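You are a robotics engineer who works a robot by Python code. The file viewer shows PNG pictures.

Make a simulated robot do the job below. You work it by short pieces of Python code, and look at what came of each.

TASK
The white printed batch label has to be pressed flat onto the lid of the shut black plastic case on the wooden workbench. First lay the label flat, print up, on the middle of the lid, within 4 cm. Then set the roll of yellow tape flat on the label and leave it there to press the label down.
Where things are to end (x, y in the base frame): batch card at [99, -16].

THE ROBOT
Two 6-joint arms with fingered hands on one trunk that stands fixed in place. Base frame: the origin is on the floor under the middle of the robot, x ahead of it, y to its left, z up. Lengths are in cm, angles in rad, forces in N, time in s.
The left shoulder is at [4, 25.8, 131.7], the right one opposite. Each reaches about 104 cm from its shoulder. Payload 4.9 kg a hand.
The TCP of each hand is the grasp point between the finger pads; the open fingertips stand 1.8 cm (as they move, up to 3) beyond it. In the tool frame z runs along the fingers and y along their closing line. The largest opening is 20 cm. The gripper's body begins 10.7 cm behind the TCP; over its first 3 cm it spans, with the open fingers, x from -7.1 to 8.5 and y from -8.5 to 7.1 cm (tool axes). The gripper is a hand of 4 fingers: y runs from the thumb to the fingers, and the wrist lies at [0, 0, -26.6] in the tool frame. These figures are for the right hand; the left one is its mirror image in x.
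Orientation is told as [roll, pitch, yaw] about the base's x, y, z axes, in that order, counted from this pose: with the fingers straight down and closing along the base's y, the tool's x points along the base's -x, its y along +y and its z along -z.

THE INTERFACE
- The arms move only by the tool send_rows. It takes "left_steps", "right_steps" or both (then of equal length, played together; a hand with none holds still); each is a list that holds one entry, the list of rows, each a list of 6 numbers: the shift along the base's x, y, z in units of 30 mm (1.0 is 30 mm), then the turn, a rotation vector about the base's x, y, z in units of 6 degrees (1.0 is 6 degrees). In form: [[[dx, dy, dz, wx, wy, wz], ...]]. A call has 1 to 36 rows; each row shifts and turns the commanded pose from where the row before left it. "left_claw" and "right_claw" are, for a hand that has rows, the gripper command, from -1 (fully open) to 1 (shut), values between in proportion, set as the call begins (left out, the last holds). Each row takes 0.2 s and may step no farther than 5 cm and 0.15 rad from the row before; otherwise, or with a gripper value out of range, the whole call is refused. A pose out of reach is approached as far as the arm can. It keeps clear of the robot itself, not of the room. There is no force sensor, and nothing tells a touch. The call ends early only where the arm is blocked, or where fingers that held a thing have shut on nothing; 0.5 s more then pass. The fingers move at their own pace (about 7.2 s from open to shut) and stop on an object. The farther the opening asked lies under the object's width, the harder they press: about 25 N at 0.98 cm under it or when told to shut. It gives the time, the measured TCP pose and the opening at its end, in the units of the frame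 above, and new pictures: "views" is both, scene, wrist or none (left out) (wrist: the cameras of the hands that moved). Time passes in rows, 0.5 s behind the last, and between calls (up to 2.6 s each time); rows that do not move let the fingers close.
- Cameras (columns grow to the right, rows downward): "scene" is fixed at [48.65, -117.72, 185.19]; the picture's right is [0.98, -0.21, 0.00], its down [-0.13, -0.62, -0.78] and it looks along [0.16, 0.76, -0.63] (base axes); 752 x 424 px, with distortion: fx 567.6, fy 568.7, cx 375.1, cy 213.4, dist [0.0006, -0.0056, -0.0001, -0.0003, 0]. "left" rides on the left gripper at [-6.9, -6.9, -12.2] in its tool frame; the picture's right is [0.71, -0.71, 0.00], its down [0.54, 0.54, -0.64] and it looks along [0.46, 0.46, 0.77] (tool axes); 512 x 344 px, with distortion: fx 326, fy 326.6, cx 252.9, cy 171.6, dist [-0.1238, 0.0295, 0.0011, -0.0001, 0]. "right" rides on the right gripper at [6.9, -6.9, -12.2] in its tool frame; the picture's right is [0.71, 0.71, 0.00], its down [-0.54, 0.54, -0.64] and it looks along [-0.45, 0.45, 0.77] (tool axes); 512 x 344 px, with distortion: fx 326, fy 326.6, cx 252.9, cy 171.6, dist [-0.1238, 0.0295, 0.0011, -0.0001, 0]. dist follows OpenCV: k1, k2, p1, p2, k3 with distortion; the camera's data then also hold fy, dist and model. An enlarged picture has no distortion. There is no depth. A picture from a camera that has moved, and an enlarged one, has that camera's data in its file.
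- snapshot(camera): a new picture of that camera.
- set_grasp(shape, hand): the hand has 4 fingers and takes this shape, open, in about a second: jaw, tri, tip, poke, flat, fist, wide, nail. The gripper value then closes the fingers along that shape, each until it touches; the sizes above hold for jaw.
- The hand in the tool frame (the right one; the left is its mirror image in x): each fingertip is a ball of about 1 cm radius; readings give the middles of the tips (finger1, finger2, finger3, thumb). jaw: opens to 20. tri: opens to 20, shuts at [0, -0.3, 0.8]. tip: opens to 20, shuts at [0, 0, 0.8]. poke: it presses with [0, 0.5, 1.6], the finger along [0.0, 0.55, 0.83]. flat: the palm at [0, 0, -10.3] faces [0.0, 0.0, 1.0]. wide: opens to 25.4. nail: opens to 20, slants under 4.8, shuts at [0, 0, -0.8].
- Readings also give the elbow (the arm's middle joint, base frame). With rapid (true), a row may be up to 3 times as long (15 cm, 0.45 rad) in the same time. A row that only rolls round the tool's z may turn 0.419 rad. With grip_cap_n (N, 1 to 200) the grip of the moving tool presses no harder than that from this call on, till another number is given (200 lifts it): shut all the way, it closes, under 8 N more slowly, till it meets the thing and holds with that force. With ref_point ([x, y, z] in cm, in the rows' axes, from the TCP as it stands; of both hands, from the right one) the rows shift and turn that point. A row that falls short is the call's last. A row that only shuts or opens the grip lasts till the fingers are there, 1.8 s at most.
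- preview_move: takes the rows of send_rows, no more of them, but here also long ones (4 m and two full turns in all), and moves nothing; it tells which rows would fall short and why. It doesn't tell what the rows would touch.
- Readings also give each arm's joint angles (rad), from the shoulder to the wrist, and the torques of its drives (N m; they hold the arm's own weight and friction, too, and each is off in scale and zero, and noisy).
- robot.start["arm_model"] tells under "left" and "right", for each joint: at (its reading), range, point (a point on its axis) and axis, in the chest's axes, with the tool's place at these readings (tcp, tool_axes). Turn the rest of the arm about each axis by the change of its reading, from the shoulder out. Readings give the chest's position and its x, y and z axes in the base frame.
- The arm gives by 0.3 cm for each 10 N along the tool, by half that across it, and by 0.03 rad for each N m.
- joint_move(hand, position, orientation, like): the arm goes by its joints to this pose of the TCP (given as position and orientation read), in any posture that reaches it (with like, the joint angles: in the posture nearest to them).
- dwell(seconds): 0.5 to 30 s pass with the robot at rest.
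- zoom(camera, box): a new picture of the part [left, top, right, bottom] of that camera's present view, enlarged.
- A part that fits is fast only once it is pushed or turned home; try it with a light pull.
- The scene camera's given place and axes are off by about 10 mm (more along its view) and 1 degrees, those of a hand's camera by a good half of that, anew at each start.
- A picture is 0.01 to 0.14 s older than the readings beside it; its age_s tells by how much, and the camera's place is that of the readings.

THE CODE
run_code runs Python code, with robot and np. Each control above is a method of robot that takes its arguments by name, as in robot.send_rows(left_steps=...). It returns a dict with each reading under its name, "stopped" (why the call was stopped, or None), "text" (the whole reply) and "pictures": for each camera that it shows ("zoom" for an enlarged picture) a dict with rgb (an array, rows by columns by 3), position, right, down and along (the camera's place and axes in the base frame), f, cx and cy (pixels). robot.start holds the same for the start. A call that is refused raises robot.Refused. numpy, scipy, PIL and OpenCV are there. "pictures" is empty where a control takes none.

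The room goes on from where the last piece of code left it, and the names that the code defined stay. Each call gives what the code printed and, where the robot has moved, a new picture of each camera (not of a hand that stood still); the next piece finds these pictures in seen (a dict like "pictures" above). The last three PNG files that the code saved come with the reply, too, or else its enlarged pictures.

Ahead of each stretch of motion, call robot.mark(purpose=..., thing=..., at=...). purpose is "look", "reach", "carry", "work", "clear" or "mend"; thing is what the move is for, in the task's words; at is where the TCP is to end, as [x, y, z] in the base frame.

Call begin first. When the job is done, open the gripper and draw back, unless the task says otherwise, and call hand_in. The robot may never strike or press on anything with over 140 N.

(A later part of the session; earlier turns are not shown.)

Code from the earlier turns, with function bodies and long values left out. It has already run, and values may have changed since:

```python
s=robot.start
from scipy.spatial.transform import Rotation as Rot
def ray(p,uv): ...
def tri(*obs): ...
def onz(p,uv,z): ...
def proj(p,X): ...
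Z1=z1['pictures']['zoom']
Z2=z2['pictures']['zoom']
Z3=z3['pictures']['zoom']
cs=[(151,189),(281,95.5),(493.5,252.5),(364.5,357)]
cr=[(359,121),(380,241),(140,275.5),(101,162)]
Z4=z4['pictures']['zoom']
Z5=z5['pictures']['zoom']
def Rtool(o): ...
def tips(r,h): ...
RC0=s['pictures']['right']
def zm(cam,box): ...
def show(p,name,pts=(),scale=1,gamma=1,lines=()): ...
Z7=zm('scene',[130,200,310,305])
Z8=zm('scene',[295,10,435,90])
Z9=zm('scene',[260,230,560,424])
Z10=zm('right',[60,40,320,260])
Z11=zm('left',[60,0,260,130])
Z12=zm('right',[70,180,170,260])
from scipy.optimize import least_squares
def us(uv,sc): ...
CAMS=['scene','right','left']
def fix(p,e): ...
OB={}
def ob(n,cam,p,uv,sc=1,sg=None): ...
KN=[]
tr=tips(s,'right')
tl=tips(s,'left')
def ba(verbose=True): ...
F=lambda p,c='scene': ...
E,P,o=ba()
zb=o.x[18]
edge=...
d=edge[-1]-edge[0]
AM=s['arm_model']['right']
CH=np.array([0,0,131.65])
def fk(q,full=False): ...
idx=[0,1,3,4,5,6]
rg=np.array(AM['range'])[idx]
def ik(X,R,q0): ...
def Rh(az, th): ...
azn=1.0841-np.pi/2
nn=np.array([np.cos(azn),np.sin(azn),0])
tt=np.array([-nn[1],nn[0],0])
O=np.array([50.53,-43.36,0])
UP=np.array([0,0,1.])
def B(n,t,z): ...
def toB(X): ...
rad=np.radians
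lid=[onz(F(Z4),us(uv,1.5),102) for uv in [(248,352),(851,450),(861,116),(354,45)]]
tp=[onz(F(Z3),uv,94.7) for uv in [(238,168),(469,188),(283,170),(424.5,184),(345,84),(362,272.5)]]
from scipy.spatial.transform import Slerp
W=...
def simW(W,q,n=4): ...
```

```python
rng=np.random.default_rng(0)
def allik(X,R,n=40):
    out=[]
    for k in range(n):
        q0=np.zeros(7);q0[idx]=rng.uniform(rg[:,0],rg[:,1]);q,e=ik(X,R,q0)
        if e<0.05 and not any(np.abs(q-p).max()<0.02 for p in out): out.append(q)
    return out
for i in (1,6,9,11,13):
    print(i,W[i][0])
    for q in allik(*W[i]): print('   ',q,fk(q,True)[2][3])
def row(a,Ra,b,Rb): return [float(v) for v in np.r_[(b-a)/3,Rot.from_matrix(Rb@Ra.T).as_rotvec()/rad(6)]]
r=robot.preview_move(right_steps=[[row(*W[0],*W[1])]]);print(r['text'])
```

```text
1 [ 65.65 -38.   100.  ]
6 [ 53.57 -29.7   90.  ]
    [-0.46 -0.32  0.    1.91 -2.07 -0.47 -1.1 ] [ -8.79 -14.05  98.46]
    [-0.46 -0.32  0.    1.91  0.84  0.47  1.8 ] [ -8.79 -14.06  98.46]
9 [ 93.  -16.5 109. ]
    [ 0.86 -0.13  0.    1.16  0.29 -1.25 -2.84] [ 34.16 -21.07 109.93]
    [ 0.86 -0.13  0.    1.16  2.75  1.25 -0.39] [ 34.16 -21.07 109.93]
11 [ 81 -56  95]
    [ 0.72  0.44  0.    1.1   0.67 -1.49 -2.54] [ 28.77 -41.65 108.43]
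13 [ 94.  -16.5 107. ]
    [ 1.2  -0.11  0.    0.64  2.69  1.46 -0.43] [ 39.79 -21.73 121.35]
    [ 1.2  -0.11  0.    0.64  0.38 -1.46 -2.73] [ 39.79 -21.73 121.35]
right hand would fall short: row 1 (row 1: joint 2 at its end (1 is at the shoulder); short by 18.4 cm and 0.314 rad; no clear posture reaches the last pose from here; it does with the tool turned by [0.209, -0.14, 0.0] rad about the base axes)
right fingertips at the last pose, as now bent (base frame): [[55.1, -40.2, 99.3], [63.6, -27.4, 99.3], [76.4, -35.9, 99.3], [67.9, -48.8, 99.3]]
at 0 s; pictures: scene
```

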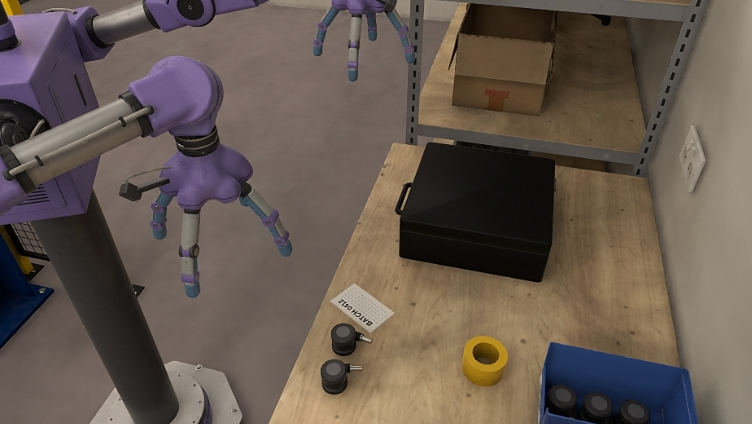

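```python
X0,Rr0=W[0]
def pv(X,R):
    r=robot.preview_move(right_steps=[[row(X0,Rr0,X,R)]]);return r['text'].split('\n')[0]
for z in (91.8,95):
  for yaw in (-0.4,0.2,0.56,1.0):
    X=np.array([65.65,-38,z]);R=Rh(yaw-np.pi/2,np.pi/2)
    print(z,yaw,allik(X,R,15))
print(pv(np.array([65.65,-38,91.8]),Rh(0.2-np.pi/2,np.pi/2)))
print(pv(B(4.2,13.5,91.8),Rh(0.72-np.pi/2,np.pi/2)))
for az in (-28,-20,-12,-4):
  for back in (0,5):
    R=Rh(rad(az),0);X=B(-2.9,13.5,90)-(0.8+back)*R[:,2]
    q,e=ik(X,R,[-0.46,-0.32,0,1.91,-2.07,-0.47,-1.1])
    print(az,back,q,round(e,2),fk(q,True)[2][3],pv(X,R))
```

```text
91.8 -0.4 [array([0.64, 0.25, 0.  , 1.35, 2.24, 2.67, 0.79]), array([ 0.64,  0.25,  0.  ,  1.35,  1.34, -2.67, -0.11])]
91.8 0.2 [array([ 0.64,  0.25,  0.  ,  1.35,  1.34, -2.67, -0.71]), array([0.64, 0.25, 0.  , 1.35, 2.24, 2.67, 0.19])]
91.8 0.56 [array([ 0.64,  0.25,  0.  ,  1.35,  2.24,  2.67, -0.17]), array([ 0.64,  0.25,  0.  ,  1.35,  1.34, -2.67, -1.07])]
91.8 1.0 [array([ 0.64,  0.25,  0.  ,  1.35,  1.34, -2.67, -1.51]), array([ 0.64,  0.25,  0.  ,  1.35,  2.24,  2.67, -0.61])]
95 -0.4 []
95 0.2 []
95 0.56 []
95 1.0 []
right hand would fall short: row 1 (row 1: joint 2 at its end (1 is at the shoulder); short by 20.9 cm and 0.314 rad; another posture of the arm reaches the last pose)
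right hand would fall short: row 1 (row 1: joint 2 at its end (1 is at the shoulder); short by 20.1 cm and 0.559 rad; no clear posture reaches the last pose from here; it does with the tool turned by [-0.192, -0.175, 0.0] rad about the base axes)
-28 0 [-0.46 -0.32  0.    1.91 -2.07 -0.47 -1.1 ] 0.0 [ -8.76 -14.    98.47] right hand would fall short: row 1 (row 1: joint 2 at its end (1 is at the shoulder); short by 29.8 cm and 1.553 rad; no clear posture reaches the last pose from here; it does with the tool turned by [0.0, 0.0, 0.262] rad about the base axes)
-28 5 [-0.58 -0.4   0.    1.96 -2.4  -0.46 -0.82] 0.94 [-12.18 -11.22 101.17] right hand would fall short: row 1 (row 1: joint 2 at its end (1 is at the shoulder); short by 29.5 cm and 1.553 rad; no clear posture reaches the last pose from here; it does with the tool turned by [0.175, 0.332, 0.367] rad about the base axes)
-20 0 [-0.5  -0.2   0.    1.95 -2.06 -0.34 -1.07] 0.0 [-10.49 -18.34  97.92] right hand would fall short: row 1 (row 1: joint 2 at its end (1 is at the shoulder); short by 28.8 cm and 1.553 rad; no clear posture reaches the last pose from here; it does with the tool turned by [-0.087, -0.244, 0.0] rad about the base axes)
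-20 5 [-0.63 -0.3   0.    2.02 -2.45 -0.34 -0.74] 0.0 [-14.31 -14.78 100.88] right hand would fall short: row 1 (row 1: joint 2 at its end (1 is at the shoulder); short by 28.3 cm and 1.553 rad; no clear posture reaches the last pose from here; it does with the tool turned by [0.07, 0.175, 0.192] rad about the base axes)
-12 0 [-0.52 -0.06  0.    1.98 -2.09 -0.25 -0.96] 0.0 [-11.66 -23.63  97.68] right hand would fall short: row 1 (row 1: joint 2 at its end (1 is at the shoulder); short by 27.7 cm and 1.571 rad; another posture of the arm reaches the last pose)
-12 5 [-0.65 -0.11  0.    2.05 -2.43 -0.27 -0.65] 0.0 [-15.93 -21.6  100.21] right hand would fall short: row 1 (row 1: joint 2, 3 at its end (1 is at the shoulder); short by 26.3 cm and 1.536 rad; another posture of the arm reaches the last pose)
-4 0 [-0.53  0.1   0.    1.99 -2.27 -0.19 -0.69] 0.0 [-12.11 -29.43  98.02] right hand would fall short: row 1 (row 1: joint 2, 3 at its end (1 is at the shoulder); short by 25.9 cm and 1.518 rad; another posture of the arm reaches the last pose)
-4 5 [-0.67  0.09  0.    2.06 -2.45 -0.25 -0.49] 0.0 [-16.5  -29.28 100.48] right hand would fall short: row 1 (row 1: joint 3 at its end (1 is at the shoulder); short by 26.7 cm and 1.641 rad; another posture of the arm reaches the last pose)
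at 0 s; pictures: scene
```

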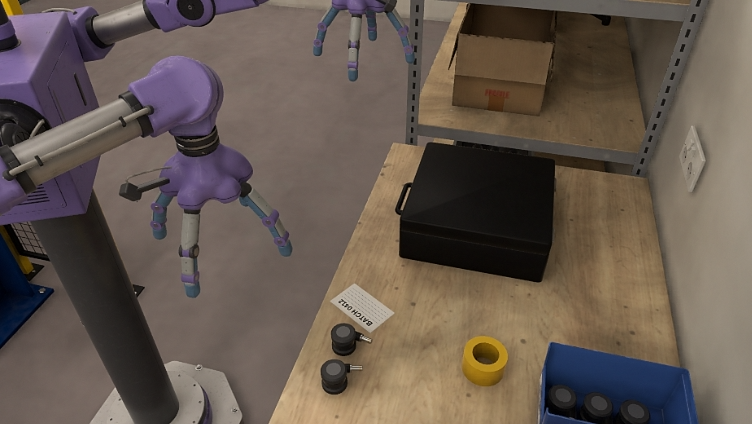

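```python
def ok(X,R):
    t=pv(X,R);return 'OK' if ('another posture' in t or 'fall short' not in t) else t[t.find('no clear'):]
for t_ in (10,):
  for az in (-24,-22,-20,-18,-16):
    for back in (0,4):
      R=Rh(rad(az),0);X=B(-2.9,t_,90.3)-(0.8+back)*R[:,2]
      q,e=ik(X,R,[-0.46,-0.32,0,1.91,-2.07,-0.47,-1.1])
      print(t_,az,back,q,round(e,2),fk(q,True)[2][3],ok(X,R))
ql=[0.64,0.25,0,1.35,1.2,-2.3,-0.3]
for X,lean,yaw in [(np.array([65.4,-37.6,91.8]),12,-0.3),(np.array([65.4,-37.6,95]),12,-0.3),(B(4,11,91.8),12,0.36),(B(4,11,91.8),15,0.36),(B(4,11,95),15,0.36)]:
    R=Rtool([0,-rad(lean),yaw]);q,e=ik(X,R,ql);print(X,lean,yaw,q,round(e,2),ok(X,R))
qs=np.array(s['right_joint angles'])
for X,lean in [(np.array([62,-39,102.]),22),(np.array([58,-41,108.]),32),(np.array([56,-42,114.]),42),(np.array([60,-42,118.]),50)]:
    R=Rtool([0,-rad(lean),-0.3]);q,e=ik(X,R,ql);print(X,lean,q,round(e,2))
    tr_=np.array([fk(qs+(q-qs)*u)[0] for u in np.linspace(0,1,11)]);d=X-X0
    dev=[np.linalg.norm(p-X0-np.clip((p-X0)@d/(d@d),0,1)*d) for p in tr_];print(tr_.round(0).tolist(),max(dev))
```

```text
10 -24 0 [-0.52 -0.16  0.    1.98 -1.89 -0.43 -1.15] 0.0 [-11.47 -20.04  98.02] no clear posture reaches the last pose from here; it does with the tool turned by [-0.105, -0.244, 0.0] rad about the base axes)
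10 -24 4 [-0.62 -0.24  0.    2.03 -2.16 -0.41 -0.95] 0.0 [-14.49 -16.87 100.32] no clear posture reaches the last pose from here; it does with the tool turned by [0.07, 0.175, 0.192] rad about the base axes)
10 -22 0 [-0.53 -0.12  0.    1.99 -1.89 -0.41 -1.14] 0.0 [-11.87 -21.33  98.01] OK
10 -22 4 [-0.63 -0.2   0.    2.04 -2.15 -0.39 -0.94] 0.0 [-14.99 -18.42 100.21] no clear posture reaches the last pose from here; it does with the tool turned by [-0.105, -0.244, 0.0] rad about the base axes)
10 -20 0 [-0.54 -0.08  0.    2.   -1.88 -0.39 -1.12] 0.0 [-12.22 -22.67  98.03] OK
10 -20 4 [-0.64 -0.15  0.    2.05 -2.13 -0.37 -0.92] 0.0 [-15.45 -20.06 100.15] no clear posture reaches the last pose from here; it does with the tool turned by [-0.087, -0.244, 0.0] rad about the base axes)
10 -18 0 [-0.55 -0.05  0.    2.   -1.88 -0.36 -1.1 ] 0.0 [-12.54 -24.07  98.08] OK
10 -18 4 [-0.65 -0.11  0.    2.06 -2.12 -0.36 -0.9 ] 0.0 [-15.84 -21.78 100.13] OK
10 -16 0 [-0.55 -0.01  0.    2.01 -1.88 -0.35 -1.08] 0.0 [-12.8  -25.51  98.17] OK
10 -16 4 [-0.66 -0.06  0.    2.06 -2.11 -0.35 -0.88] 0.0 [-16.18 -23.56 100.16] OK
[ 65.4 -37.6  91.8] 12 -0.3 [ 0.49  0.26  0.    1.59  1.1  -2.4  -0.38] 0.0 OK
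[ 65.4 -37.6  95. ] 12 -0.3 [ 0.53  0.27  0.    1.62  1.21 -2.53 -0.28] 0.0 OK
[ 59.21 -35.51  91.8 ] 12 0.36 [ 0.33  0.38  0.    1.8   1.43 -2.46 -0.86] 0.0 OK
[ 59.21 -35.51  91.8 ] 15 0.36 [ 0.29  0.41  0.    1.83  1.39 -2.34 -0.92] 0.0 OK
[ 59.21 -35.51  95.  ] 15 0.36 [ 0.34  0.43  0.    1.86  1.51 -2.46 -0.81] 0.0 OK
[ 62. -39. 102.] 22 [ 0.44  0.39  0.    1.91  1.35 -2.58 -0.15] 0.0
[[40.0, -45.0, 123.0], [47.0, -36.0, 124.0], [54.0, -29.0, 131.0], [59.0, -27.0, 141.0], [64.0, -33.0, 149.0], [68.0, -43.0, 151.0], [72.0, -52.0, 143.0], [73.0, -55.0, 130.0], [71.0, -52.0, 117.0], [67.0, -45.0, 107.0], [62.0, -39.0, 102.0]] 39.64894019375642
[ 58. -41. 108.] 32 [ 0.32  0.67  0.    2.16  1.43 -2.4  -0.08] 0.0
[[40.0, -45.0, 123.0], [46.0, -36.0, 123.0], [51.0, -27.0, 129.0], [55.0, -23.0, 138.0], [60.0, -26.0, 147.0], [64.0, -34.0, 150.0], [68.0, -42.0, 146.0], [69.0, -47.0, 136.0], [68.0, -48.0, 124.0], [63.0, -45.0, 114.0], [58.0, -41.0, 108.0]] 37.89257246022058
[ 56. -42. 114.] 42 [ 0.23  1.06  0.    2.32  1.41 -2.03 -0.03] 0.0
[[40.0, -45.0, 123.0], [44.0, -36.0, 123.0], [48.0, -27.0, 127.0], [52.0, -22.0, 134.0], [56.0, -21.0, 142.0], [60.0, -26.0, 147.0], [64.0, -33.0, 147.0], [66.0, -39.0, 140.0], [66.0, -42.0, 131.0], [62.0, -43.0, 121.0], [56.0, -42.0, 114.0]] 35.776360984992365
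[ 60. -42. 118.] 50 [ 0.35  0.83  0.    2.28  1.22 -2.11 -0.17] 0.0
[[40.0, -45.0, 123.0], [45.0, -36.0, 123.0], [50.0, -27.0, 128.0], [53.0, -22.0, 136.0], [57.0, -22.0, 145.0], [60.0, -28.0, 151.0], [64.0, -35.0, 150.0], [67.0, -41.0, 145.0], [67.0, -44.0, 135.0], [64.0, -44.0, 126.0], [60.0, -42.0, 118.0]] 35.21414703673253
at 0 s; pictures: scene
```

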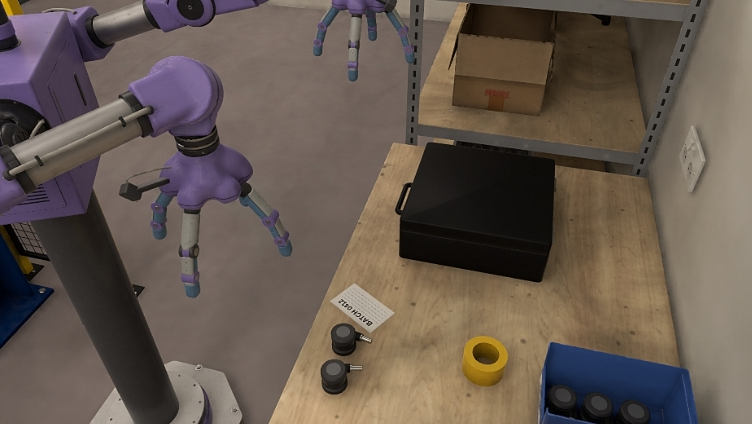

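```python
Xa=np.array([56,-41,113.]);oa=[0,-rad(42),-0.3];Ra=Rtool(oa)
qa,e=ik(Xa,Ra,ql);print(qa,e)
robot.mark(purpose='reach',thing='white printed batch label',at=[65.2,-37.5,91.7])
try:
    r=robot.joint_move(hand='right',position=Xa.tolist(),orientation=[float(v) for v in oa],like=[float(v) for v in qa])
    print(r['text'])
except robot.Refused as ex: print('refused',ex)
```

```text
[ 0.24  0.95  0.    2.33  1.37 -2.11 -0.04] 2.8256700668164485e-14
t: 8.1
left_position: [74.33, 5.48, 130.14]
left_orientation: [0.001, -0.002, -0.416]
left_finger_gap: 19.98
left_shape: jaw
left_fingertips: [[-11.0, 0.02, 0.78], [0.0, 11.03, 0.84], [11.02, -0.08, 0.81], [0.0, -10.95, 0.79]]
left_joint angles: [1.773, -0.269, 0.0, 0.264, 1.244, -2.742, 2.628]
left_joint torques: [31.68, 2.35, -1.18, 11.0, 0.17, -0.29, 0.04]
left_elbow: [38.54, 16.1, 141.88]
right_position: [55.92, -40.89, 112.92]
right_orientation: [-0.003, -0.738, -0.303]
right_finger_gap: 19.98
right_shape: jaw
right_fingertips: [[10.87, -0.07, 0.79], [0.01, 10.88, 0.82], [-10.91, -0.02, 0.78], [0.0, -11.04, 0.68]]
right_joint angles: [-0.176, 2.196, 0.0, 2.337, 1.264, -0.951, 0.29]
right_joint torques: [15.15, 13.01, -0.21, -4.89, -0.6, 0.15, 0.01]
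right_elbow: [11.19, -56.13, 152.42]
chest position: [0.06, 0.14, 131.64]
chest axes: [[1.0, 0.0001, -0.0001], [-0.0001, 1.0, -0.0002], [0.0001, 0.0002, 1.0]]
at 8 s; pictures: scene, right
```

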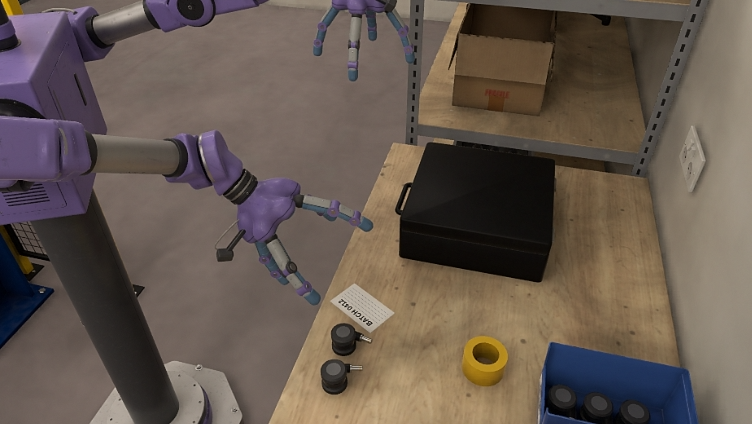

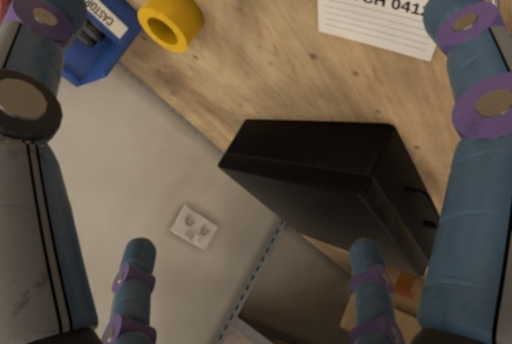

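```python
r1=r;qs=np.array(r['right_joint angles']);X1=np.array(r['right_position']);print(fk(qs)[0])
for X,lean in [(np.array([62,-39,102.]),22),(np.array([63,-38.5,100.]),20),(np.array([60,-40,105.]),28)]:
    R=Rtool([0,-rad(lean),-0.3]);q,e=ik(X,R,ql);print(X,lean,q,round(e,2),allik(X,R,20))
    for u in np.linspace(0,1,11):
        x,Rr,pts=fk(qs+(q-qs)*u,True);tp_=x+np.array(r['right_fingertips'])@Rr.T;d=X-X1
        print('  ',x,'low tip',tp_[tp_[:,2].argmin()],'elbow',pts[3],round(np.linalg.norm(x-X1-np.clip((x-X1)@d/(d@d),0,1)*d),1))
Z13=zm('right',[280,0,460,130]);Z14=zm('right',[110,0,290,130])
show(F(Z13,'right'),'a.png',P.values(),2);show(F(Z14,'right'),'b.png',P.values(),2)
```

```text
[ 55.99 -40.97 112.97]
[ 62. -39. 102.] 22 [ 0.44  0.39  0.    1.91  1.35 -2.58 -0.15] 0.0 [array([ 0.44,  0.39,  0.  ,  1.91,  1.35, -2.58, -0.15]), array([0.44, 0.39, 0.  , 1.91, 2.39, 2.58, 0.89])]
   [ 55.99 -40.97 112.97] low tip [ 48.8  -38.79 105.07] elbow [ 11.05 -56.07 152.58] 0.1
   [ 57.31 -44.65 114.63] low tip [ 50.7  -42.05 106.36] elbow [  9.09 -59.51 147.21] 4.4
   [ 57.97 -48.04 115.28] low tip [ 51.78 -44.99 106.85] elbow [  7.79 -61.84 141.19] 7.8
   [ 58.21 -50.82 114.92] low tip [ 52.22 -47.32 106.52] elbow [  7.25 -63.   134.77] 10.4
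   [ 58.25 -52.71 113.64] low tip [ 52.24 -48.77 105.45] elbow [  7.52 -62.95 128.24] 12.1
   [ 58.3  -53.48 111.66] low tip [ 52.07 -49.17 103.83] elbow [  8.58 -61.69 121.9 ] 12.9
   [ 58.52 -53.   109.27] low tip [ 51.87 -48.45 101.94] elbow [ 10.35 -59.27 116.03] 12.7
   [ 59.01 -51.24 106.79] low tip [ 51.77 -46.64 100.07] elbow [ 12.73 -55.75 110.89] 11.3
   [ 59.78 -48.23 104.56] low tip [ 51.84 -43.86  98.51] elbow [ 15.53 -51.26 106.69] 8.7
   [ 60.81 -44.09 102.89] low tip [ 52.12 -40.3   97.5 ] elbow [ 18.54 -45.94 103.6 ] 4.9
   [ 62. -39. 102.] low tip [ 52.63 -36.18  97.2 ] elbow [ 21.54 -39.96 101.72] 0.0
[ 63.  -38.5 100. ] 20 [ 0.45  0.34  0.    1.85  1.29 -2.55 -0.2 ] 0.0 [array([ 0.45,  0.34,  0.  ,  1.85,  1.29, -2.55, -0.2 ]), array([0.45, 0.34, 0.  , 1.85, 2.38, 2.55, 0.89])]
   [ 55.99 -40.97 112.97] low tip [ 48.8  -38.79 105.07] elbow [ 11.05 -56.07 152.58] 0.1
   [ 57.6  -44.88 114.83] low tip [ 51.06 -42.3  106.51] elbow [  9.06 -59.58 147.07] 4.7
   [ 58.47 -48.58 115.59] low tip [ 52.38 -45.56 107.07] elbow [  7.75 -61.93 140.88] 8.5
   [ 58.84 -51.68 115.2 ] low tip [ 52.99 -48.19 106.7 ] elbow [  7.25 -63.04 134.29] 11.4
   [ 58.97 -53.83 113.75] low tip [ 53.12 -49.89 105.45] elbow [  7.58 -62.88 127.61] 13.3
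   [ 59.08 -54.76 111.46] low tip [ 53.   -50.41 103.54] elbow [  8.75 -61.46 121.15] 14.3
   [ 59.37 -54.29 108.67] low tip [ 52.83 -49.64 101.29] elbow [ 10.65 -58.82 115.22] 14.1
   [ 59.92 -52.34 105.75] low tip [ 52.74 -47.61  99.05] elbow [ 13.15 -55.05 110.09] 12.6
   [ 60.75 -48.95 103.11] low tip [ 52.81 -44.44  97.17] elbow [ 16.07 -50.28 105.98] 9.7
   [ 61.82 -44.27 101.1 ] low tip [ 53.05 -40.36  95.94] elbow [ 19.16 -44.68 103.05] 5.5
   [ 63.  -38.5 100. ] low tip [ 53.48 -35.63  95.54] elbow [ 22.19 -38.43 101.42] 0.0
[ 60. -40. 105.] 28 [ 0.37  0.51  0.    2.06  1.37 -2.49 -0.13] 0.0 [array([ 0.37,  0.51,  0.  ,  2.06,  1.37, -2.49, -0.13]), array([0.37, 0.51, 0.  , 2.06, 2.56, 2.49, 1.06])]
   [ 55.99 -40.97 112.97] low tip [ 48.8  -38.79 105.07] elbow [ 11.05 -56.07 152.58] 0.1
   [ 56.83 -43.89 114.15] low tip [ 50.09 -41.38 105.96] elbow [  9.24 -59.31 147.58] 3.4
   [ 57.24 -46.5  114.6 ] low tip [ 50.81 -43.65 106.28] elbow [  7.98 -61.6  141.99] 6.0
   [ 57.38 -48.59 114.33] low tip [ 51.09 -45.4  106.02] elbow [  7.33 -62.87 136.03] 8.0
   [ 57.38 -49.98 113.43] low tip [ 51.08 -46.48 105.26] elbow [  7.35 -63.08 129.92] 9.2
   [ 57.4  -50.55 112.05] low tip [ 50.92 -46.8  104.13] elbow [  8.04 -62.24 123.9 ] 9.8
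   [ 57.53 -50.22 110.38] low tip [ 50.73 -46.3  102.81] elbow [  9.36 -60.36 118.2 ] 9.6
   [ 57.84 -48.95 108.63] low tip [ 50.61 -45.02 101.48] elbow [ 11.23 -57.5  113.02] 8.5
   [ 58.37 -46.78 107.02] low tip [ 50.62 -43.03 100.34] elbow [ 13.53 -53.74 108.57] 6.5
   [ 59.1  -43.76 105.75] low tip [ 50.79 -40.42  99.53] elbow [ 16.11 -49.18 104.99] 3.7
   [ 60. -40. 105.] low tip [ 51.16 -37.34  99.2 ] elbow [ 18.81 -43.96 102.42] 0.0
at 8 s; pictures: a.png, b.png
```

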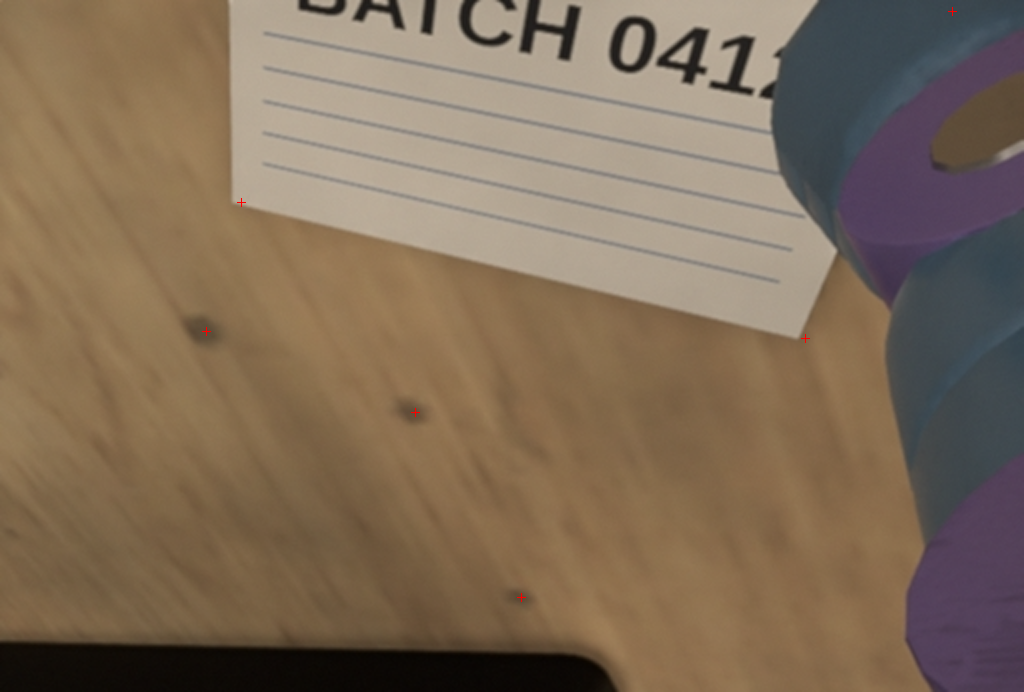

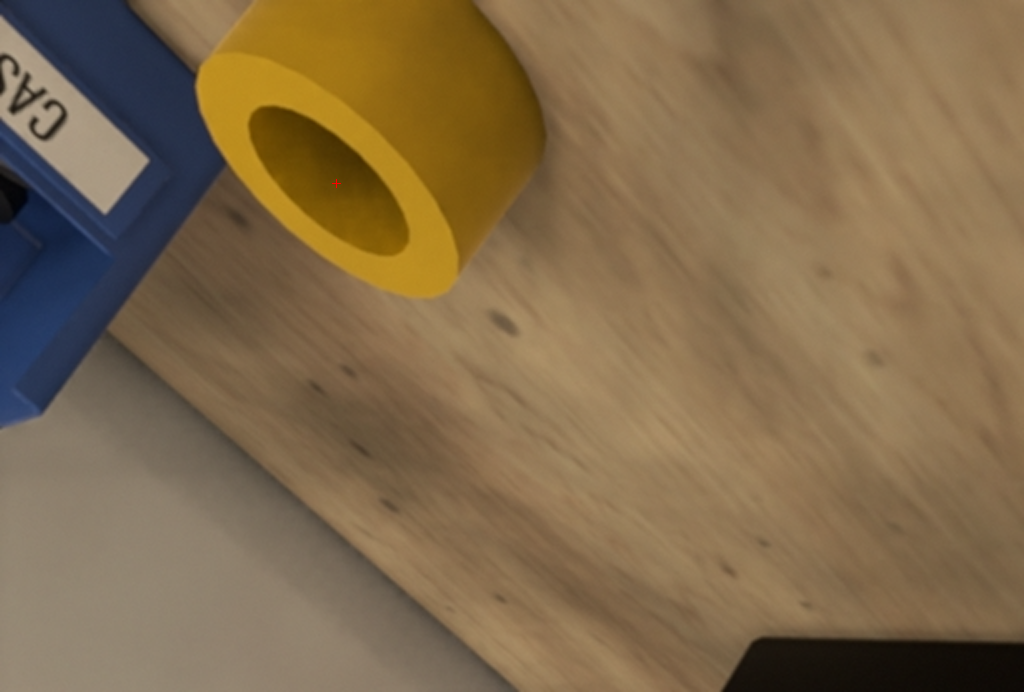

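```python
for n,uv in [('B_c2',(233,203)),('B_c1',(799.5,340)),('B_k1',(202,330)),('B_k2',(411,411)),('B_k3',(518,597.5))]: ob(n,'right',Z13,uv,2,0.002)
ob('tape','right',Z14,(328.5,180.5),2,0.003)
ob('B_k7','scene',Z9,(932,361),1.5);ob('B_k7','right',Z14,(503,323),2,0.002)
Xa=np.array([60,-40,105.]);oa=[0,-rad(28),-0.3];Ra=Rtool(oa)
qa,e=ik(Xa,Ra,ql)
try:
    r=robot.joint_move(hand='right',position=Xa.tolist(),orientation=[float(v) for v in oa],like=[float(v) for v in qa])
    def rep(r): print('t',r['t'],'stopped',r['stopped']);[print(k,r[k]) for k in r if k.startswith('right')]
    rep(r)
    if r['stopped'] is None and r['right_joint angles'][1]<1:
        r=robot.set_grasp(shape='tip',hand='right');rep(r)
except robot.Refused as ex: print('refused',ex)
```

```text
t 13.8 stopped None
right_position [59.93, -40.32, 104.93]
right_orientation [0.026, -0.5, -0.308]
right_finger_gap 19.98
right_shape jaw
right_fingertips [[10.87, -0.07, 0.79], [0.01, 10.88, 0.82], [-10.91, -0.02, 0.78], [0.0, -11.04, 0.68]]
right_joint angles [-0.503, 2.581, 0.0, 2.068, 1.576, -0.469, 0.009]
right_joint torques [22.23, 7.76, -0.3, -5.75, -0.29, 0.4, -0.06]
right_elbow [21.99, -45.87, 157.75]
at 14 s; pictures: scene, right
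```

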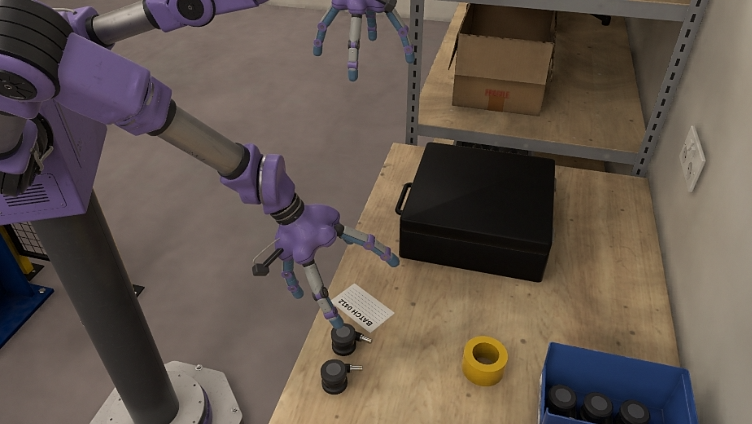

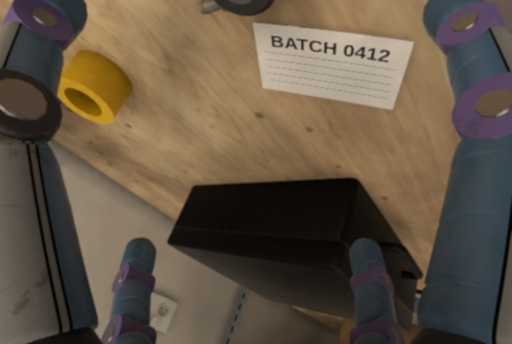

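```python
print(r['text'][:300]); print([k for k in r if not k.startswith(('left','right'))])
r2=r;qs=np.array(r['right_joint angles']);X1=np.array(r['right_position']);X0,Rr0=X1,Rtool(r['right_orientation'])
for X,roll,lean in [(np.array([62,-37.5,103.]),0,38),(np.array([62,-37.5,103.]),-0.1,38),(np.array([63,-37.5,102.]),-0.1,34),(np.array([63,-37.5,101.5]),0,24)]:
    R=Rtool([roll,-rad(lean),-0.3]);sols=allik(X,R,25);print(X,roll,lean,sols,'elbow-up miss',round(ik(X,R,qs)[1],1),pv(X,R))
    for q in sols:
      for u in np.linspace(0,1,7):
        x,Rr,pts=fk(qs+(q-qs)*u,True);tp_=x+np.array(r['right_fingertips'])@Rr.T;d=X-X1
        print('  ',x,'low tip',tp_[tp_[:,2].argmin()],'thumb',tp_[3],'f3',tp_[2],round(np.linalg.norm(x-X1-np.clip((x-X1)@d/(d@d),0,1)*d),1))
      print()
Z15=zm('right',[190,0,440,190]);Z16=zm('right',[40,30,190,140])
show(F(Z15,'right'),'a.png',P.values(),2);show(F(Z16,'right'),'b.png',P.values(),2)
```

```text
t: 13.8
left_position: [74.31, 5.43, 130.15]
left_orientation: [0.001, -0.002, -0.416]
left_finger_gap: 19.98
left_shape: jaw
left_fingertips: [[-11.0, 0.02, 0.78], [0.0, 11.03, 0.84], [11.02, -0.08, 0.81], [0.0, -10.95, 0.79]]
left_joint angles: [1.772, -0.269, 0.0, 0.264, 1.244, -2.742, 2.63]
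left
['stopped', 'text', 't', 'chest position', 'chest axes', 'pictures']
[ 62.  -37.5 103. ] 0 38 [array([0.26, 0.36, 0.  , 2.12, 2.55, 2.15, 1.22]), array([ 0.26,  0.36,  0.  ,  2.12,  0.9 , -2.15, -0.43])] elbow-up miss 2.7 every row is in reach
   [ 59.85 -40.28 104.88] low tip [ 51.09 -37.56  98.99] thumb [ 56.97 -50.92 104.03] f3 [ 69.34 -43.27 109.4 ] 0.1
   [ 64.   -32.65 112.44] low tip [ 58.71 -35.94 103.3 ] thumb [ 58.71 -35.94 103.3 ] f3 [ 69.91 -41.86 112.25] 10.8
   [ 67.94 -34.9  126.81] low tip [ 71.58 -41.45 118.84] thumb [ 65.18 -27.33 119.23] f3 [ 71.58 -41.45 118.84] 23.9
   [ 67.31 -47.44 135.13] low tip [ 72.29 -45.24 125.65] thumb [ 67.57 -36.68 137.69] f3 [ 72.29 -45.24 125.65] 31.9
   [ 64.03 -59.11 129.01] low tip [ 65.02 -63.29 118.98] thumb [ 64.19 -55.75 139.55] f3 [ 71.46 -51.47 126.53] 30.8
   [ 62.37 -56.88 113.45] low tip [ 65.09 -51.11 104.6 ] thumb [ 60.6  -63.75 121.94] f3 [ 70.74 -52.42 118.89] 18.8
   [ 62.  -37.5 103. ] low tip [ 54.26 -35.18  95.69] thumb [ 59.14 -48.17 102.46] f3 [ 70.67 -40.2  109.1 ] 0.0

   [ 59.85 -40.28 104.88] low tip [ 51.09 -37.56  98.99] thumb [ 56.97 -50.92 104.03] f3 [ 69.34 -43.27 109.4 ] 0.1
   [ 59.08 -46.81 106.25] low tip [ 50.71 -44.19  99.77] thumb [ 56.08 -57.43 105.62] f3 [ 68.25 -49.77 111.43] 6.7
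   [ 58.32 -50.71 105.61] low tip [ 50.33 -48.18  98.65] thumb [ 55.22 -61.32 105.13] f3 [ 67.18 -53.64 111.33] 10.5
   [ 58.28 -51.64 103.88] low tip [ 50.6  -49.15  96.56] thumb [ 55.07 -62.22 103.47] f3 [ 66.87 -54.56 110.  ] 11.5
   [ 59.15 -49.54 102.18] low tip [ 51.66 -47.05  94.67] thumb [ 55.87 -60.09 101.77] f3 [ 67.58 -52.47 108.51] 9.7
   [ 60.63 -44.64 101.6 ] low tip [ 53.13 -42.17  94.09] thumb [ 57.42 -55.22 101.15] f3 [ 69.07 -47.55 107.92] 5.5
   [ 62.  -37.5 103. ] low tip [ 54.26 -35.18  95.69] thumb [ 59.14 -48.17 102.46] f3 [ 70.67 -40.2  109.1 ] 0.0

[ 62.  -37.5 103. ] -0.1 38 [array([ 0.28,  0.22,  0.  ,  2.1 ,  0.72, -2.23, -0.48]), array([0.28, 0.22, 0.  , 2.1 , 2.27, 2.23, 1.08])] elbow-up miss 4.6 every row is in reach
   [ 59.85 -40.28 104.88] low tip [ 51.09 -37.56  98.99] thumb [ 56.97 -50.92 104.03] f3 [ 69.34 -43.27 109.4 ] 0.1
   [ 59.34 -47.36 106.34] low tip [ 51.03 -44.97  99.72] thumb [ 56.5  -58.04 105.85] f3 [ 68.49 -50.11 111.68] 7.2
   [ 58.85 -51.73 105.65] low tip [ 51.01 -49.57  98.39] thumb [ 55.91 -62.39 105.48] f3 [ 67.6  -54.31 111.69] 11.5
   [ 59.02 -52.91 103.79] low tip [ 51.59 -50.85  96.08] thumb [ 55.82 -63.5  103.87] f3 [ 67.41 -55.46 110.33] 12.7
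   [ 59.96 -50.74 101.97] low tip [ 52.74 -48.64  94.08] thumb [ 56.45 -61.23 102.22] f3 [ 68.14 -53.39 108.73] 10.8
   [ 61.23 -45.41 101.38] low tip [ 53.92 -43.17  93.62] thumb [ 57.54 -55.83 101.7 ] f3 [ 69.48 -48.2  108.01] 6.3
   [ 62.  -37.5 103. ] low tip [ 54.23 -35.25  95.69] thumb [ 58.48 -47.98 103.34] f3 [ 70.64 -40.27 109.11] 0.0

   [ 59.85 -40.28 104.88] low tip [ 51.09 -37.56  98.99] thumb [ 56.97 -50.92 104.03] f3 [ 69.34 -43.27 109.4 ] 0.1
   [ 64.27 -32.77 112.84] low tip [ 59.43 -36.36 103.56] thumb [ 59.43 -36.36 103.56] f3 [ 70.43 -41.8  113.04] 11.1
   [ 67.78 -35.2  127.76] low tip [ 65.66 -28.07 119.57] thumb [ 65.66 -28.07 119.57] f3 [ 72.1  -42.15 120.49] 24.7
   [ 66.25 -48.03 136.44] low tip [ 72.17 -46.96 127.3 ] thumb [ 66.99 -37.12 138.1 ] f3 [ 72.17 -46.96 127.3 ] 33.0
   [ 62.33 -60.   130.13] low tip [ 63.18 -65.2  120.58] thumb [ 62.52 -55.69 140.31] f3 [ 70.65 -53.49 127.29] 32.1
   [ 60.99 -57.75 113.92] low tip [ 64.09 -53.07 104.56] thumb [ 58.72 -63.65 122.99] f3 [ 69.89 -53.73 118.84] 19.6
   [ 62.  -37.5 103. ] low tip [ 54.23 -35.25  95.69] thumb [ 58.48 -47.98 103.34] f3 [ 70.64 -40.27 109.11] 0.0

[ 63.  -37.5 102. ] -0.1 34 [array([ 0.34,  0.21,  0.  ,  2.02,  0.78, -2.29, -0.45]), array([0.34, 0.21, 0.  , 2.02, 2.25, 2.29, 1.02])] elbow-up miss 5.4 every row is in reach
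   [ 59.85 -40.28 104.88] low tip [ 51.09 -37.56  98.99] thumb [ 56.97 -50.92 104.03] f3 [ 69.34 -43.27 109.4 ] 0.1
   [ 59.76 -48.12 107.01] low tip [ 51.55 -45.58 100.3 ] thumb [ 56.7  -58.74 106.53] f3 [ 68.79 -51.04 112.44] 8.1
   [ 59.25 -53.32 106.51] low tip [ 51.55 -50.84  99.21] thumb [ 55.86 -63.85 106.34] f3 [ 67.84 -56.25 112.61] 13.1
   [ 59.25 -55.02 104.28] low tip [ 51.88 -52.5   96.65] thumb [ 55.47 -65.41 104.32] f3 [ 67.53 -58.08 110.74] 14.7
   [ 60.15 -52.77 101.73] low tip [ 52.83 -50.13  94.1 ] thumb [ 56.08 -63.05 101.9 ] f3 [ 68.36 -55.99 108.19] 12.9
   [ 61.71 -46.67 100.49] low tip [ 54.09 -43.98  93.18] thumb [ 57.66 -56.96 100.75] f3 [ 70.17 -49.92 106.6 ] 7.9
   [ 63.  -37.5 102. ] low tip [ 54.76 -35.11  95.28] thumb [ 59.51 -47.99 102.35] f3 [ 72.03 -40.39 107.46] 0.0

   [ 59.85 -40.28 104.88] low tip [ 51.09 -37.56  98.99] thumb [ 56.97 -50.92 104.03] f3 [ 69.34 -43.27 109.4 ] 0.1
   [ 65.03 -33.27 113.86] low tip [ 60.44 -36.88 104.46] thumb [ 60.44 -36.88 104.46] f3 [ 71.16 -42.32 114.26] 12.3
   [ 68.53 -36.83 129.57] low tip [ 67.02 -29.73 121.22] thumb [ 67.02 -29.73 121.22] f3 [ 72.99 -43.98 122.59] 26.3
   [ 66.36 -50.82 138.01] low tip [ 72.67 -50.27 129.1 ] thumb [ 67.78 -39.97 139.6 ] f3 [ 72.67 -50.27 129.1 ] 35.3
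   [ 62.06 -63.07 130.4 ] low tip [ 62.44 -68.31 120.84] thumb [ 62.65 -58.81 140.59] f3 [ 70.9  -57.29 127.55] 34.2
   [ 61.2  -59.71 112.93] low tip [ 64.11 -55.06 103.5 ] thumb [ 59.02 -65.64 122.01] f3 [ 70.55 -56.32 117.47] 21.0
   [ 63.  -37.5 102. ] low tip [ 54.76 -35.11  95.28] thumb [ 59.51 -47.99 102.35] f3 [ 72.03 -40.39 107.46] 0.0

[ 63.  -37.5 101.5] 0 24 [array([ 0.43,  0.32,  0.  ,  1.92,  1.21, -2.51, -0.23]), array([0.43, 0.32, 0.  , 1.92, 2.36, 2.51, 0.92])] elbow-up miss 4.4 every row is in reach
   [ 59.85 -40.28 104.88] low tip [ 51.09 -37.56  98.99] thumb [ 56.97 -50.92 104.03] f3 [ 69.34 -43.27 109.4 ] 0.1
   [ 59.69 -49.16 108.02] low tip [ 51.66 -45.87 101.42] thumb [ 55.79 -59.49 107.4 ] f3 [ 68.51 -52.87 113.32] 9.4
   [ 58.33 -55.12 107.77] low tip [ 50.76 -51.24 100.95] thumb [ 53.56 -65.09 107.2 ] f3 [ 66.67 -59.51 113.32] 15.2
   [ 57.42 -57.   105.05] low tip [ 49.94 -52.65  98.42] thumb [ 52.14 -66.71 104.43] f3 [ 65.62 -61.88 110.39] 16.9
   [ 58.01 -54.32 101.7 ] low tip [ 50.21 -49.82  95.56] thumb [ 52.77 -64.04 101.02] f3 [ 66.48 -59.31 106.5 ] 14.5
   [ 60.16 -47.44  99.92] low tip [ 51.71 -43.39  94.36] thumb [ 55.64 -57.52  99.21] f3 [ 69.25 -51.89 104.09] 8.7
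   [ 63.  -37.5 101.5] low tip [ 53.8  -34.73  96.36] thumb [ 60.   -48.13 100.88] f3 [ 72.82 -40.56 105.22] 0.0

   [ 59.85 -40.28 104.88] low tip [ 51.09 -37.56  98.99] thumb [ 56.97 -50.92 104.03] f3 [ 69.34 -43.27 109.4 ] 0.1
   [ 66.3  -33.63 116.01] low tip [ 62.08 -37.07 106.39] thumb [ 62.08 -37.07 106.39] f3 [ 72.31 -42.76 116.56] 14.4
   [ 69.7  -39.42 133.77] low tip [ 69.23 -32.12 125.47] thumb [ 69.23 -32.12 125.47] f3 [ 74.24 -46.71 127.  ] 30.5
   [ 66.08 -56.17 141.76] low tip [ 72.91 -56.08 133.22] thumb [ 68.7  -45.63 143.87] f3 [ 72.91 -56.08 133.22] 40.6
   [ 60.89 -69.07 131.2 ] low tip [ 60.38 -73.5  121.25] thumb [ 62.23 -65.79 141.68] f3 [ 70.41 -64.35 128.58] 39.0
   [ 60.64 -63.19 111.41] low tip [ 62.97 -57.59 102.34] thumb [ 58.91 -70.05 119.91] f3 [ 70.65 -61.04 115.27] 23.8
   [ 63.  -37.5 101.5] low tip [ 53.8  -34.73  96.36] thumb [ 60.   -48.13 100.88] f3 [ 72.82 -40.56 105.22] 0.0
at 14 s; pictures: scene, a.png, b.png
```

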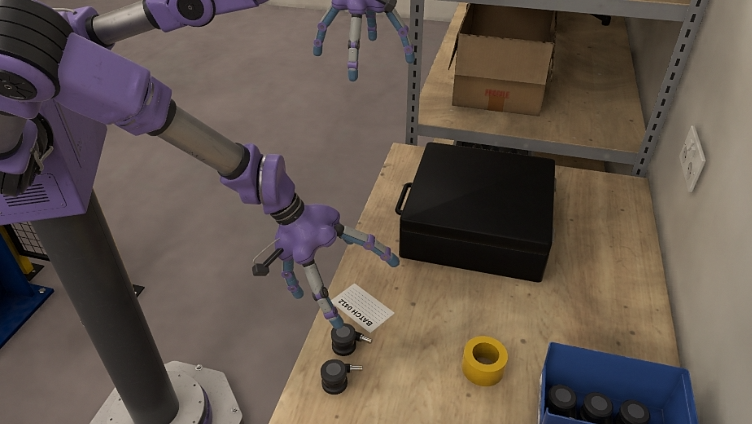

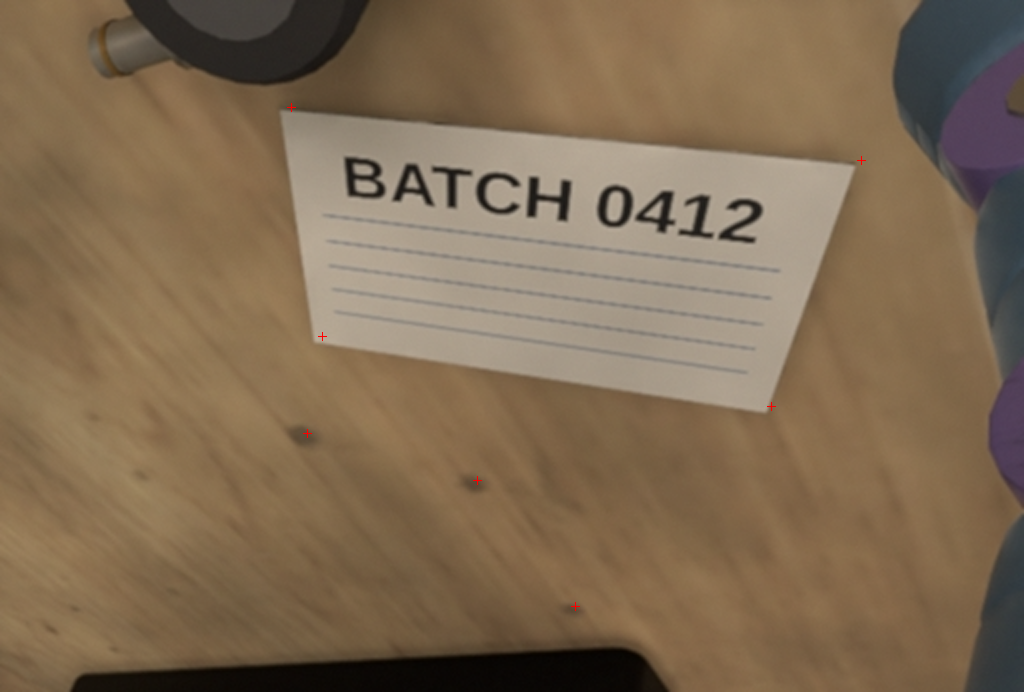

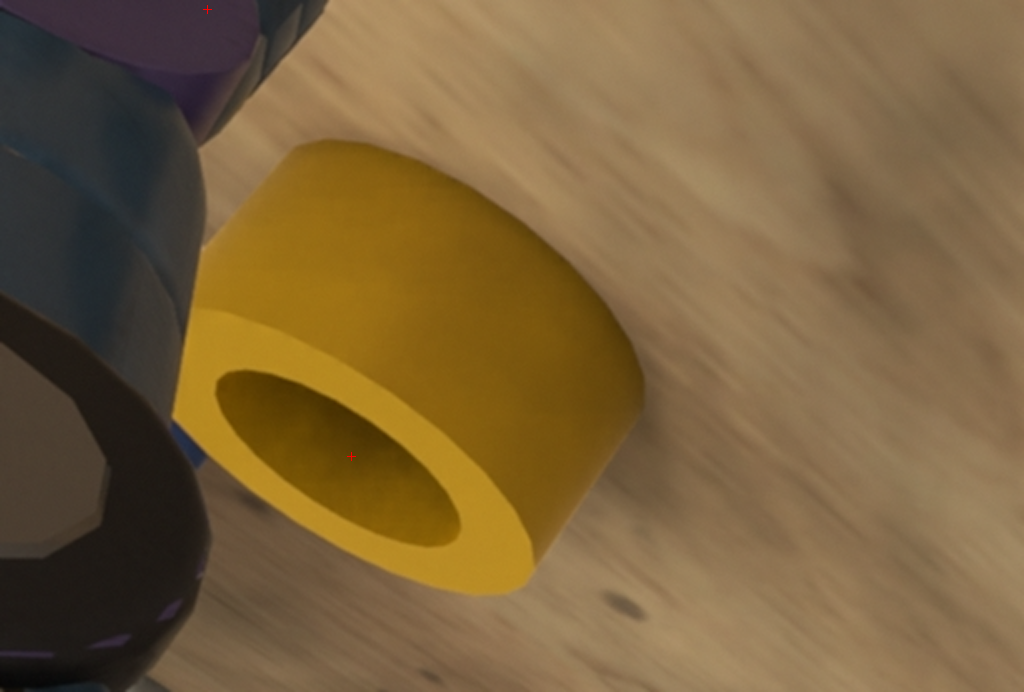

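```python
for n,uv in [('B_c2',(314.5,342.5)),('B_c1',(766,412.5)),('B_c0',(855.5,165)),('B_c3',(280,110)),('B_k1',(302,435.5)),('B_k2',(473,484)),('B_k3',(573,608.5))]: ob(n,'right',Z15,uv,2,0.003)
ob('tape','right',Z16,(338.5,458),2,0.004);ob('B_k7','right',Z16,(624,606),2,0.003)
E,P,o=ba();zb=o.x[18]
print([np.linalg.norm(P['B_c%d'%i]-P['B_c%d'%((i+1)%4)]) for i in range(4)])
lid=np.array([onz(F(Z4),us(uv,1.5),102) for uv in [(248,352),(851,450),(861,116),(354,45)]]);LC=lid.mean(0);la=(lid[1]-lid[0]+lid[2]-lid[3]);la/=np.linalg.norm(la);lb=np.cross(UP,la)
def sdf(p):
    out={}
    b=toB(p);out['bench']=np.linalg.norm(np.maximum([-b[0],b[2]-zb],0))+min(max(-b[0],b[2]-zb),0)
    for n,rr in (('cas1',2.9),('cas2',2.9),('tape',4.2)):
        d=np.array([np.linalg.norm((p-P[n])[:2])-rr,p[2]-P[n][2]]);out[n]=np.linalg.norm(np.maximum(d,0))+min(d.max(),0)
    d=np.array([abs((p-LC)@la)-17,abs((p-LC)@lb)-17,p[2]-102]);out['case']=np.linalg.norm(np.maximum(d,0))+min(d.max(),0)
    return out
def handpts(ft):
    out=[((6.9,-6.9,-12.8),2.2),((0,0,-14),4)]
    for t_ in np.array(ft):
        rr=np.linalg.norm(t_[:2]);u=np.r_[t_[:2]/rr,0];base=5.3*u+np.array([0,0,-12]);dj=t_-np.array([0,0,2.6])
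        L=np.linalg.norm(dj-base);nrm=np.cross(np.cross(dj-base,u),dj-base);nrm/=np.linalg.norm(nrm)
        kn=base+(dj-base)*0.58+nrm*np.sqrt(max(0,12.2**2-L**2))/2
        out+=[(t_,1.05),((t_+dj)/2,1.1),(dj,1.25),((dj+kn)/2,1.2),(kn,1.6),((kn+base)/2,1.4),(base+np.array([0,0,-1]),2.8)]
    return np.array([p for p,_ in out],float),np.array([r_ for _,r_ in out])
def clear(poses,ft):
    hp,hr=handpts(ft);m={}
    for x,R in poses:
        for p,r_ in zip(x+hp@R.T,hr):
            for k,v in sdf(p).items(): m[k]=min(m.get(k,99),round(float(v-r_),1))
    return m
for X,roll,lean in [(np.array([62,-35,104.]),-0.1,32),(np.array([60,-31,107.]),0,35),(np.array([60,-33,106.]),-0.1,33),(np.array([58,-33,105.]),0,33),(np.array([60,-30,104.]),0,30)]:
    R=Rtool([roll,-rad(lean),-0.3]);q,e=ik(X,R,ql);print(X,roll,lean,q,round(e,2),'elbow-up miss',round(ik(X,R,qs)[1],1),pv(X,R))
    ps=[fk(qs+(q-qs)*u) for u in np.linspace(0,1,21)]
    print('   ',clear(ps,r['right_fingertips']),min(p[0][1] for p in ps),min(p[0][2] for p in ps))
```

```text
scene [-0.31 -0.06 -0.19] [-0.35  0.72  0.64]
right [ 0.02 -0.62 -0.88] [-0.32 -0.05 -0.24]
left [-0.17 -0.18 -0.71] [ 0.23 -0.26  0.01]
bench z 90.31663913458884 +- 0.165192688498956 rms 0.417938408816404 max 1.876047031792257 xy sd [0.12 0.17]
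B_c0 [ 57.81 -32.99  90.32]
B_c1 [ 64.24 -28.93  90.32]
B_c2 [ 71.01 -39.65  90.32]
B_c3 [ 64.59 -43.67  90.32]
B_k1 [ 75.46 -38.03  90.32]
B_k2 [ 73.07 -32.64  90.32]
B_k3 [ 76.48 -26.    90.32]
B_k4 [ 77.33 -17.24  90.32]
B_k5 [ 79.4  -62.26  90.32]
B_k6 [ 54.25 -60.95  90.32]
B_k8 [69.62 -8.53 90.32]
B_k9 [80.43 10.98 90.32]
B_k10 [81.97 14.55 90.32]
B_corner [87.68 26.47 90.32]
cas1 [ 58.54 -45.81  95.12]
cas2 [ 55.11 -54.07  95.12]
tape [ 84.32 -57.23  94.98]
B_k7 [ 94.84 -52.92  90.32]
[np.float64(7.60411680381313), np.float64(12.676891556054764), np.float64(7.574097506867346), np.float64(12.648834240527286)]
[ 62. -35. 104.] -0.1 32 [ 0.38  0.11  0.    2.05  0.82 -2.48 -0.38] 0.0 elbow-up miss 6.5 every row is in reach
    {'bench': 2.5, 'cas1': 2.0, 'cas2': 0.9, 'tape': 16.2, 'case': 9.3} -54.74155068870162 101.04218562335033
[ 60. -31. 107.] 0 35 [ 0.36  0.04  0.    2.18  0.87 -2.54 -0.35] 0.0 elbow-up miss 6.1 every row is in reach
    {'bench': 3.0, 'cas1': 4.3, 'cas2': 4.5, 'tape': 18.5, 'case': 11.5} -51.186810234290746 101.65539037587337
[ 60. -33. 106.] -0.1 33 [ 0.38  0.02  0.    2.13  0.79 -2.58 -0.36] 0.0 elbow-up miss 6.8 every row is in reach
    {'bench': 2.8, 'cas1': 3.3, 'cas2': 2.6, 'tape': 17.7, 'case': 11.1} -53.00505625457547 101.47406782694907
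[ 58. -33. 105.] 0 33 [ 0.3   0.18  0.    2.21  1.04 -2.56 -0.24] 0.0 elbow-up miss 4.2 every row is in reach
    {'bench': 3.4, 'cas1': 5.5, 'cas2': 4.0, 'tape': 19.0, 'case': 13.7} -50.633664857174345 100.6579495610144
[ 60. -30. 104.] 0 30 [ 0.36  0.01  0.    2.12  0.9  -2.58 -0.32] 0.0 elbow-up miss 7.1 every row is in reach
    {'bench': 1.4, 'cas1': 3.8, 'cas2': 2.8, 'tape': 16.9, 'case': 11.3} -52.46420941823935 99.46200738825377
at 14 s; pictures: scene
```

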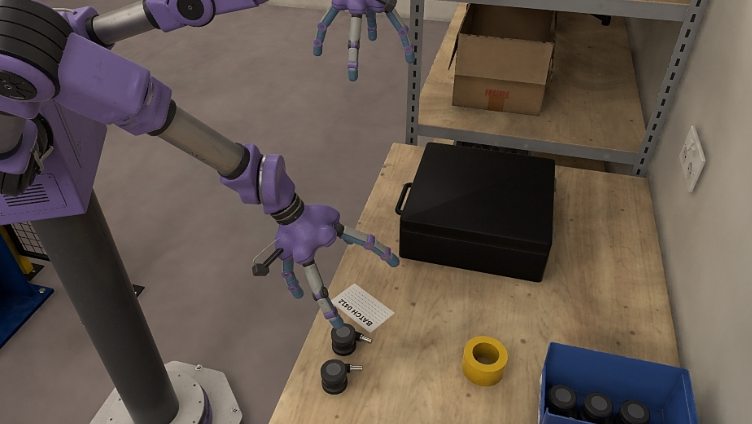

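```python
def pvf(*wp):
    rows=[];a,Ra=X0,Rr0
    for b,Rb in wp: rows.append(row(a,Ra,b,Rb));a,Ra=b,Rb
    rr=robot.preview_move(right_steps=[rows]);return rr
for d in ([0,3,0],[0,8,0],[0,15,0],[0,25,0],[0,40,0],[15,0,0],[30,0,0],[50,0,0]):
    X=X0+np.array(d);rr=pvf((X,Rr0));print(d,round(ik(X,Rr0,qs)[1],1),round(ik(X,Rr0,ql)[1],1),rr['text'])
print([k for k in rr])
print(pvf(W[9])['text'])
print(pvf((np.array([65.4,-37.6,92]),Rtool([0,-rad(13),-0.3])))['text'])
```

```text
[0, 3, 0] 2.1 0.0 every row is in reach
right fingertips at the last pose, as now bent (base frame): [[51.2, -34.3, 99.2], [63.6, -26.7, 104.3], [69.6, -40.0, 109.4], [57.1, -47.6, 104.3]]
[0, 8, 0] 5.2 0.0 every row is in reach
right fingertips at the last pose, as now bent (base frame): [[51.2, -29.3, 99.2], [63.6, -21.7, 104.3], [69.6, -35.0, 109.4], [57.1, -42.6, 104.3]]
[0, 15, 0] 9.8 0.0 right hand would fall short: row 1 (row 1: the arm would meet the robot's body; short by 0.9 cm and 0.0 rad; no clear posture reaches the last pose from here; it does with the tool turned by [0.227, -0.07, 0.122] rad about the base axes)
right fingertips at the last pose, as now bent (base frame): [[51.2, -22.3, 99.2], [63.6, -14.7, 104.3], [69.6, -28.0, 109.4], [57.1, -35.6, 104.3]]
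[0, 25, 0] 16.7 3.9 right hand would fall short: row 1 (row 1: the arm would meet the robot's body; short by 10.9 cm and 0.0 rad; no clear posture reaches the last pose from here; it does with the tool turned by [0.436, -0.14, 0.244] rad about the base axes)
right fingertips at the last pose, as now bent (base frame): [[51.2, -12.3, 99.2], [63.6, -4.7, 104.3], [69.6, -18.0, 109.4], [57.1, -25.6, 104.3]]
[0, 40, 0] 27.5 13.7 right hand would fall short: row 1 (row 1: the arm would meet the robot's body; short by 25.9 cm and 0.0 rad; no clear posture reaches the last pose from here)
right fingertips at the last pose, as now bent (base frame): [[51.2, 2.7, 99.2], [63.6, 10.3, 104.3], [69.6, -3.0, 109.4], [57.1, -10.6, 104.3]]
[15, 0, 0] 7.8 0.0 every row is in reach
right fingertips at the last pose, as now bent (base frame): [[66.2, -37.3, 99.2], [78.6, -29.7, 104.3], [84.6, -43.0, 109.4], [72.1, -50.6, 104.3]]
[30, 0, 0] 17.0 0.0 every row is in reach
right fingertips at the last pose, as now bent (base frame): [[81.2, -37.3, 99.2], [93.6, -29.7, 104.3], [99.6, -43.0, 109.4], [87.1, -50.6, 104.3]]
[50, 0, 0] 31.5 14.0 right hand would fall short: row 1 (row 1: the arm is stretched; short by 17.6 cm and 0.0 rad; no clear posture reaches the last pose from here)
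right fingertips at the last pose, as now bent (base frame): [[101.2, -37.3, 99.2], [113.6, -29.7, 104.3], [119.6, -43.0, 109.4], [107.1, -50.6, 104.3]]
['stopped', 'text', 'right hand would fall short', 'right fingertips at the last pose, as now bent (base frame)', 'pictures']
every row is in reach
right fingertips at the last pose, as now bent (base frame): [[94.8, -27.0, 108.8], [87.7, -16.8, 99.6], [92.7, -5.3, 108.5], [99.8, -15.4, 117.8]]
every row is in reach
right fingertips at the last pose, as now bent (base frame): [[55.4, -34.3, 89.0], [68.8, -26.9, 91.0], [75.8, -40.4, 93.6], [62.4, -47.9, 91.5]]
at 14 s; pictures: scene
```

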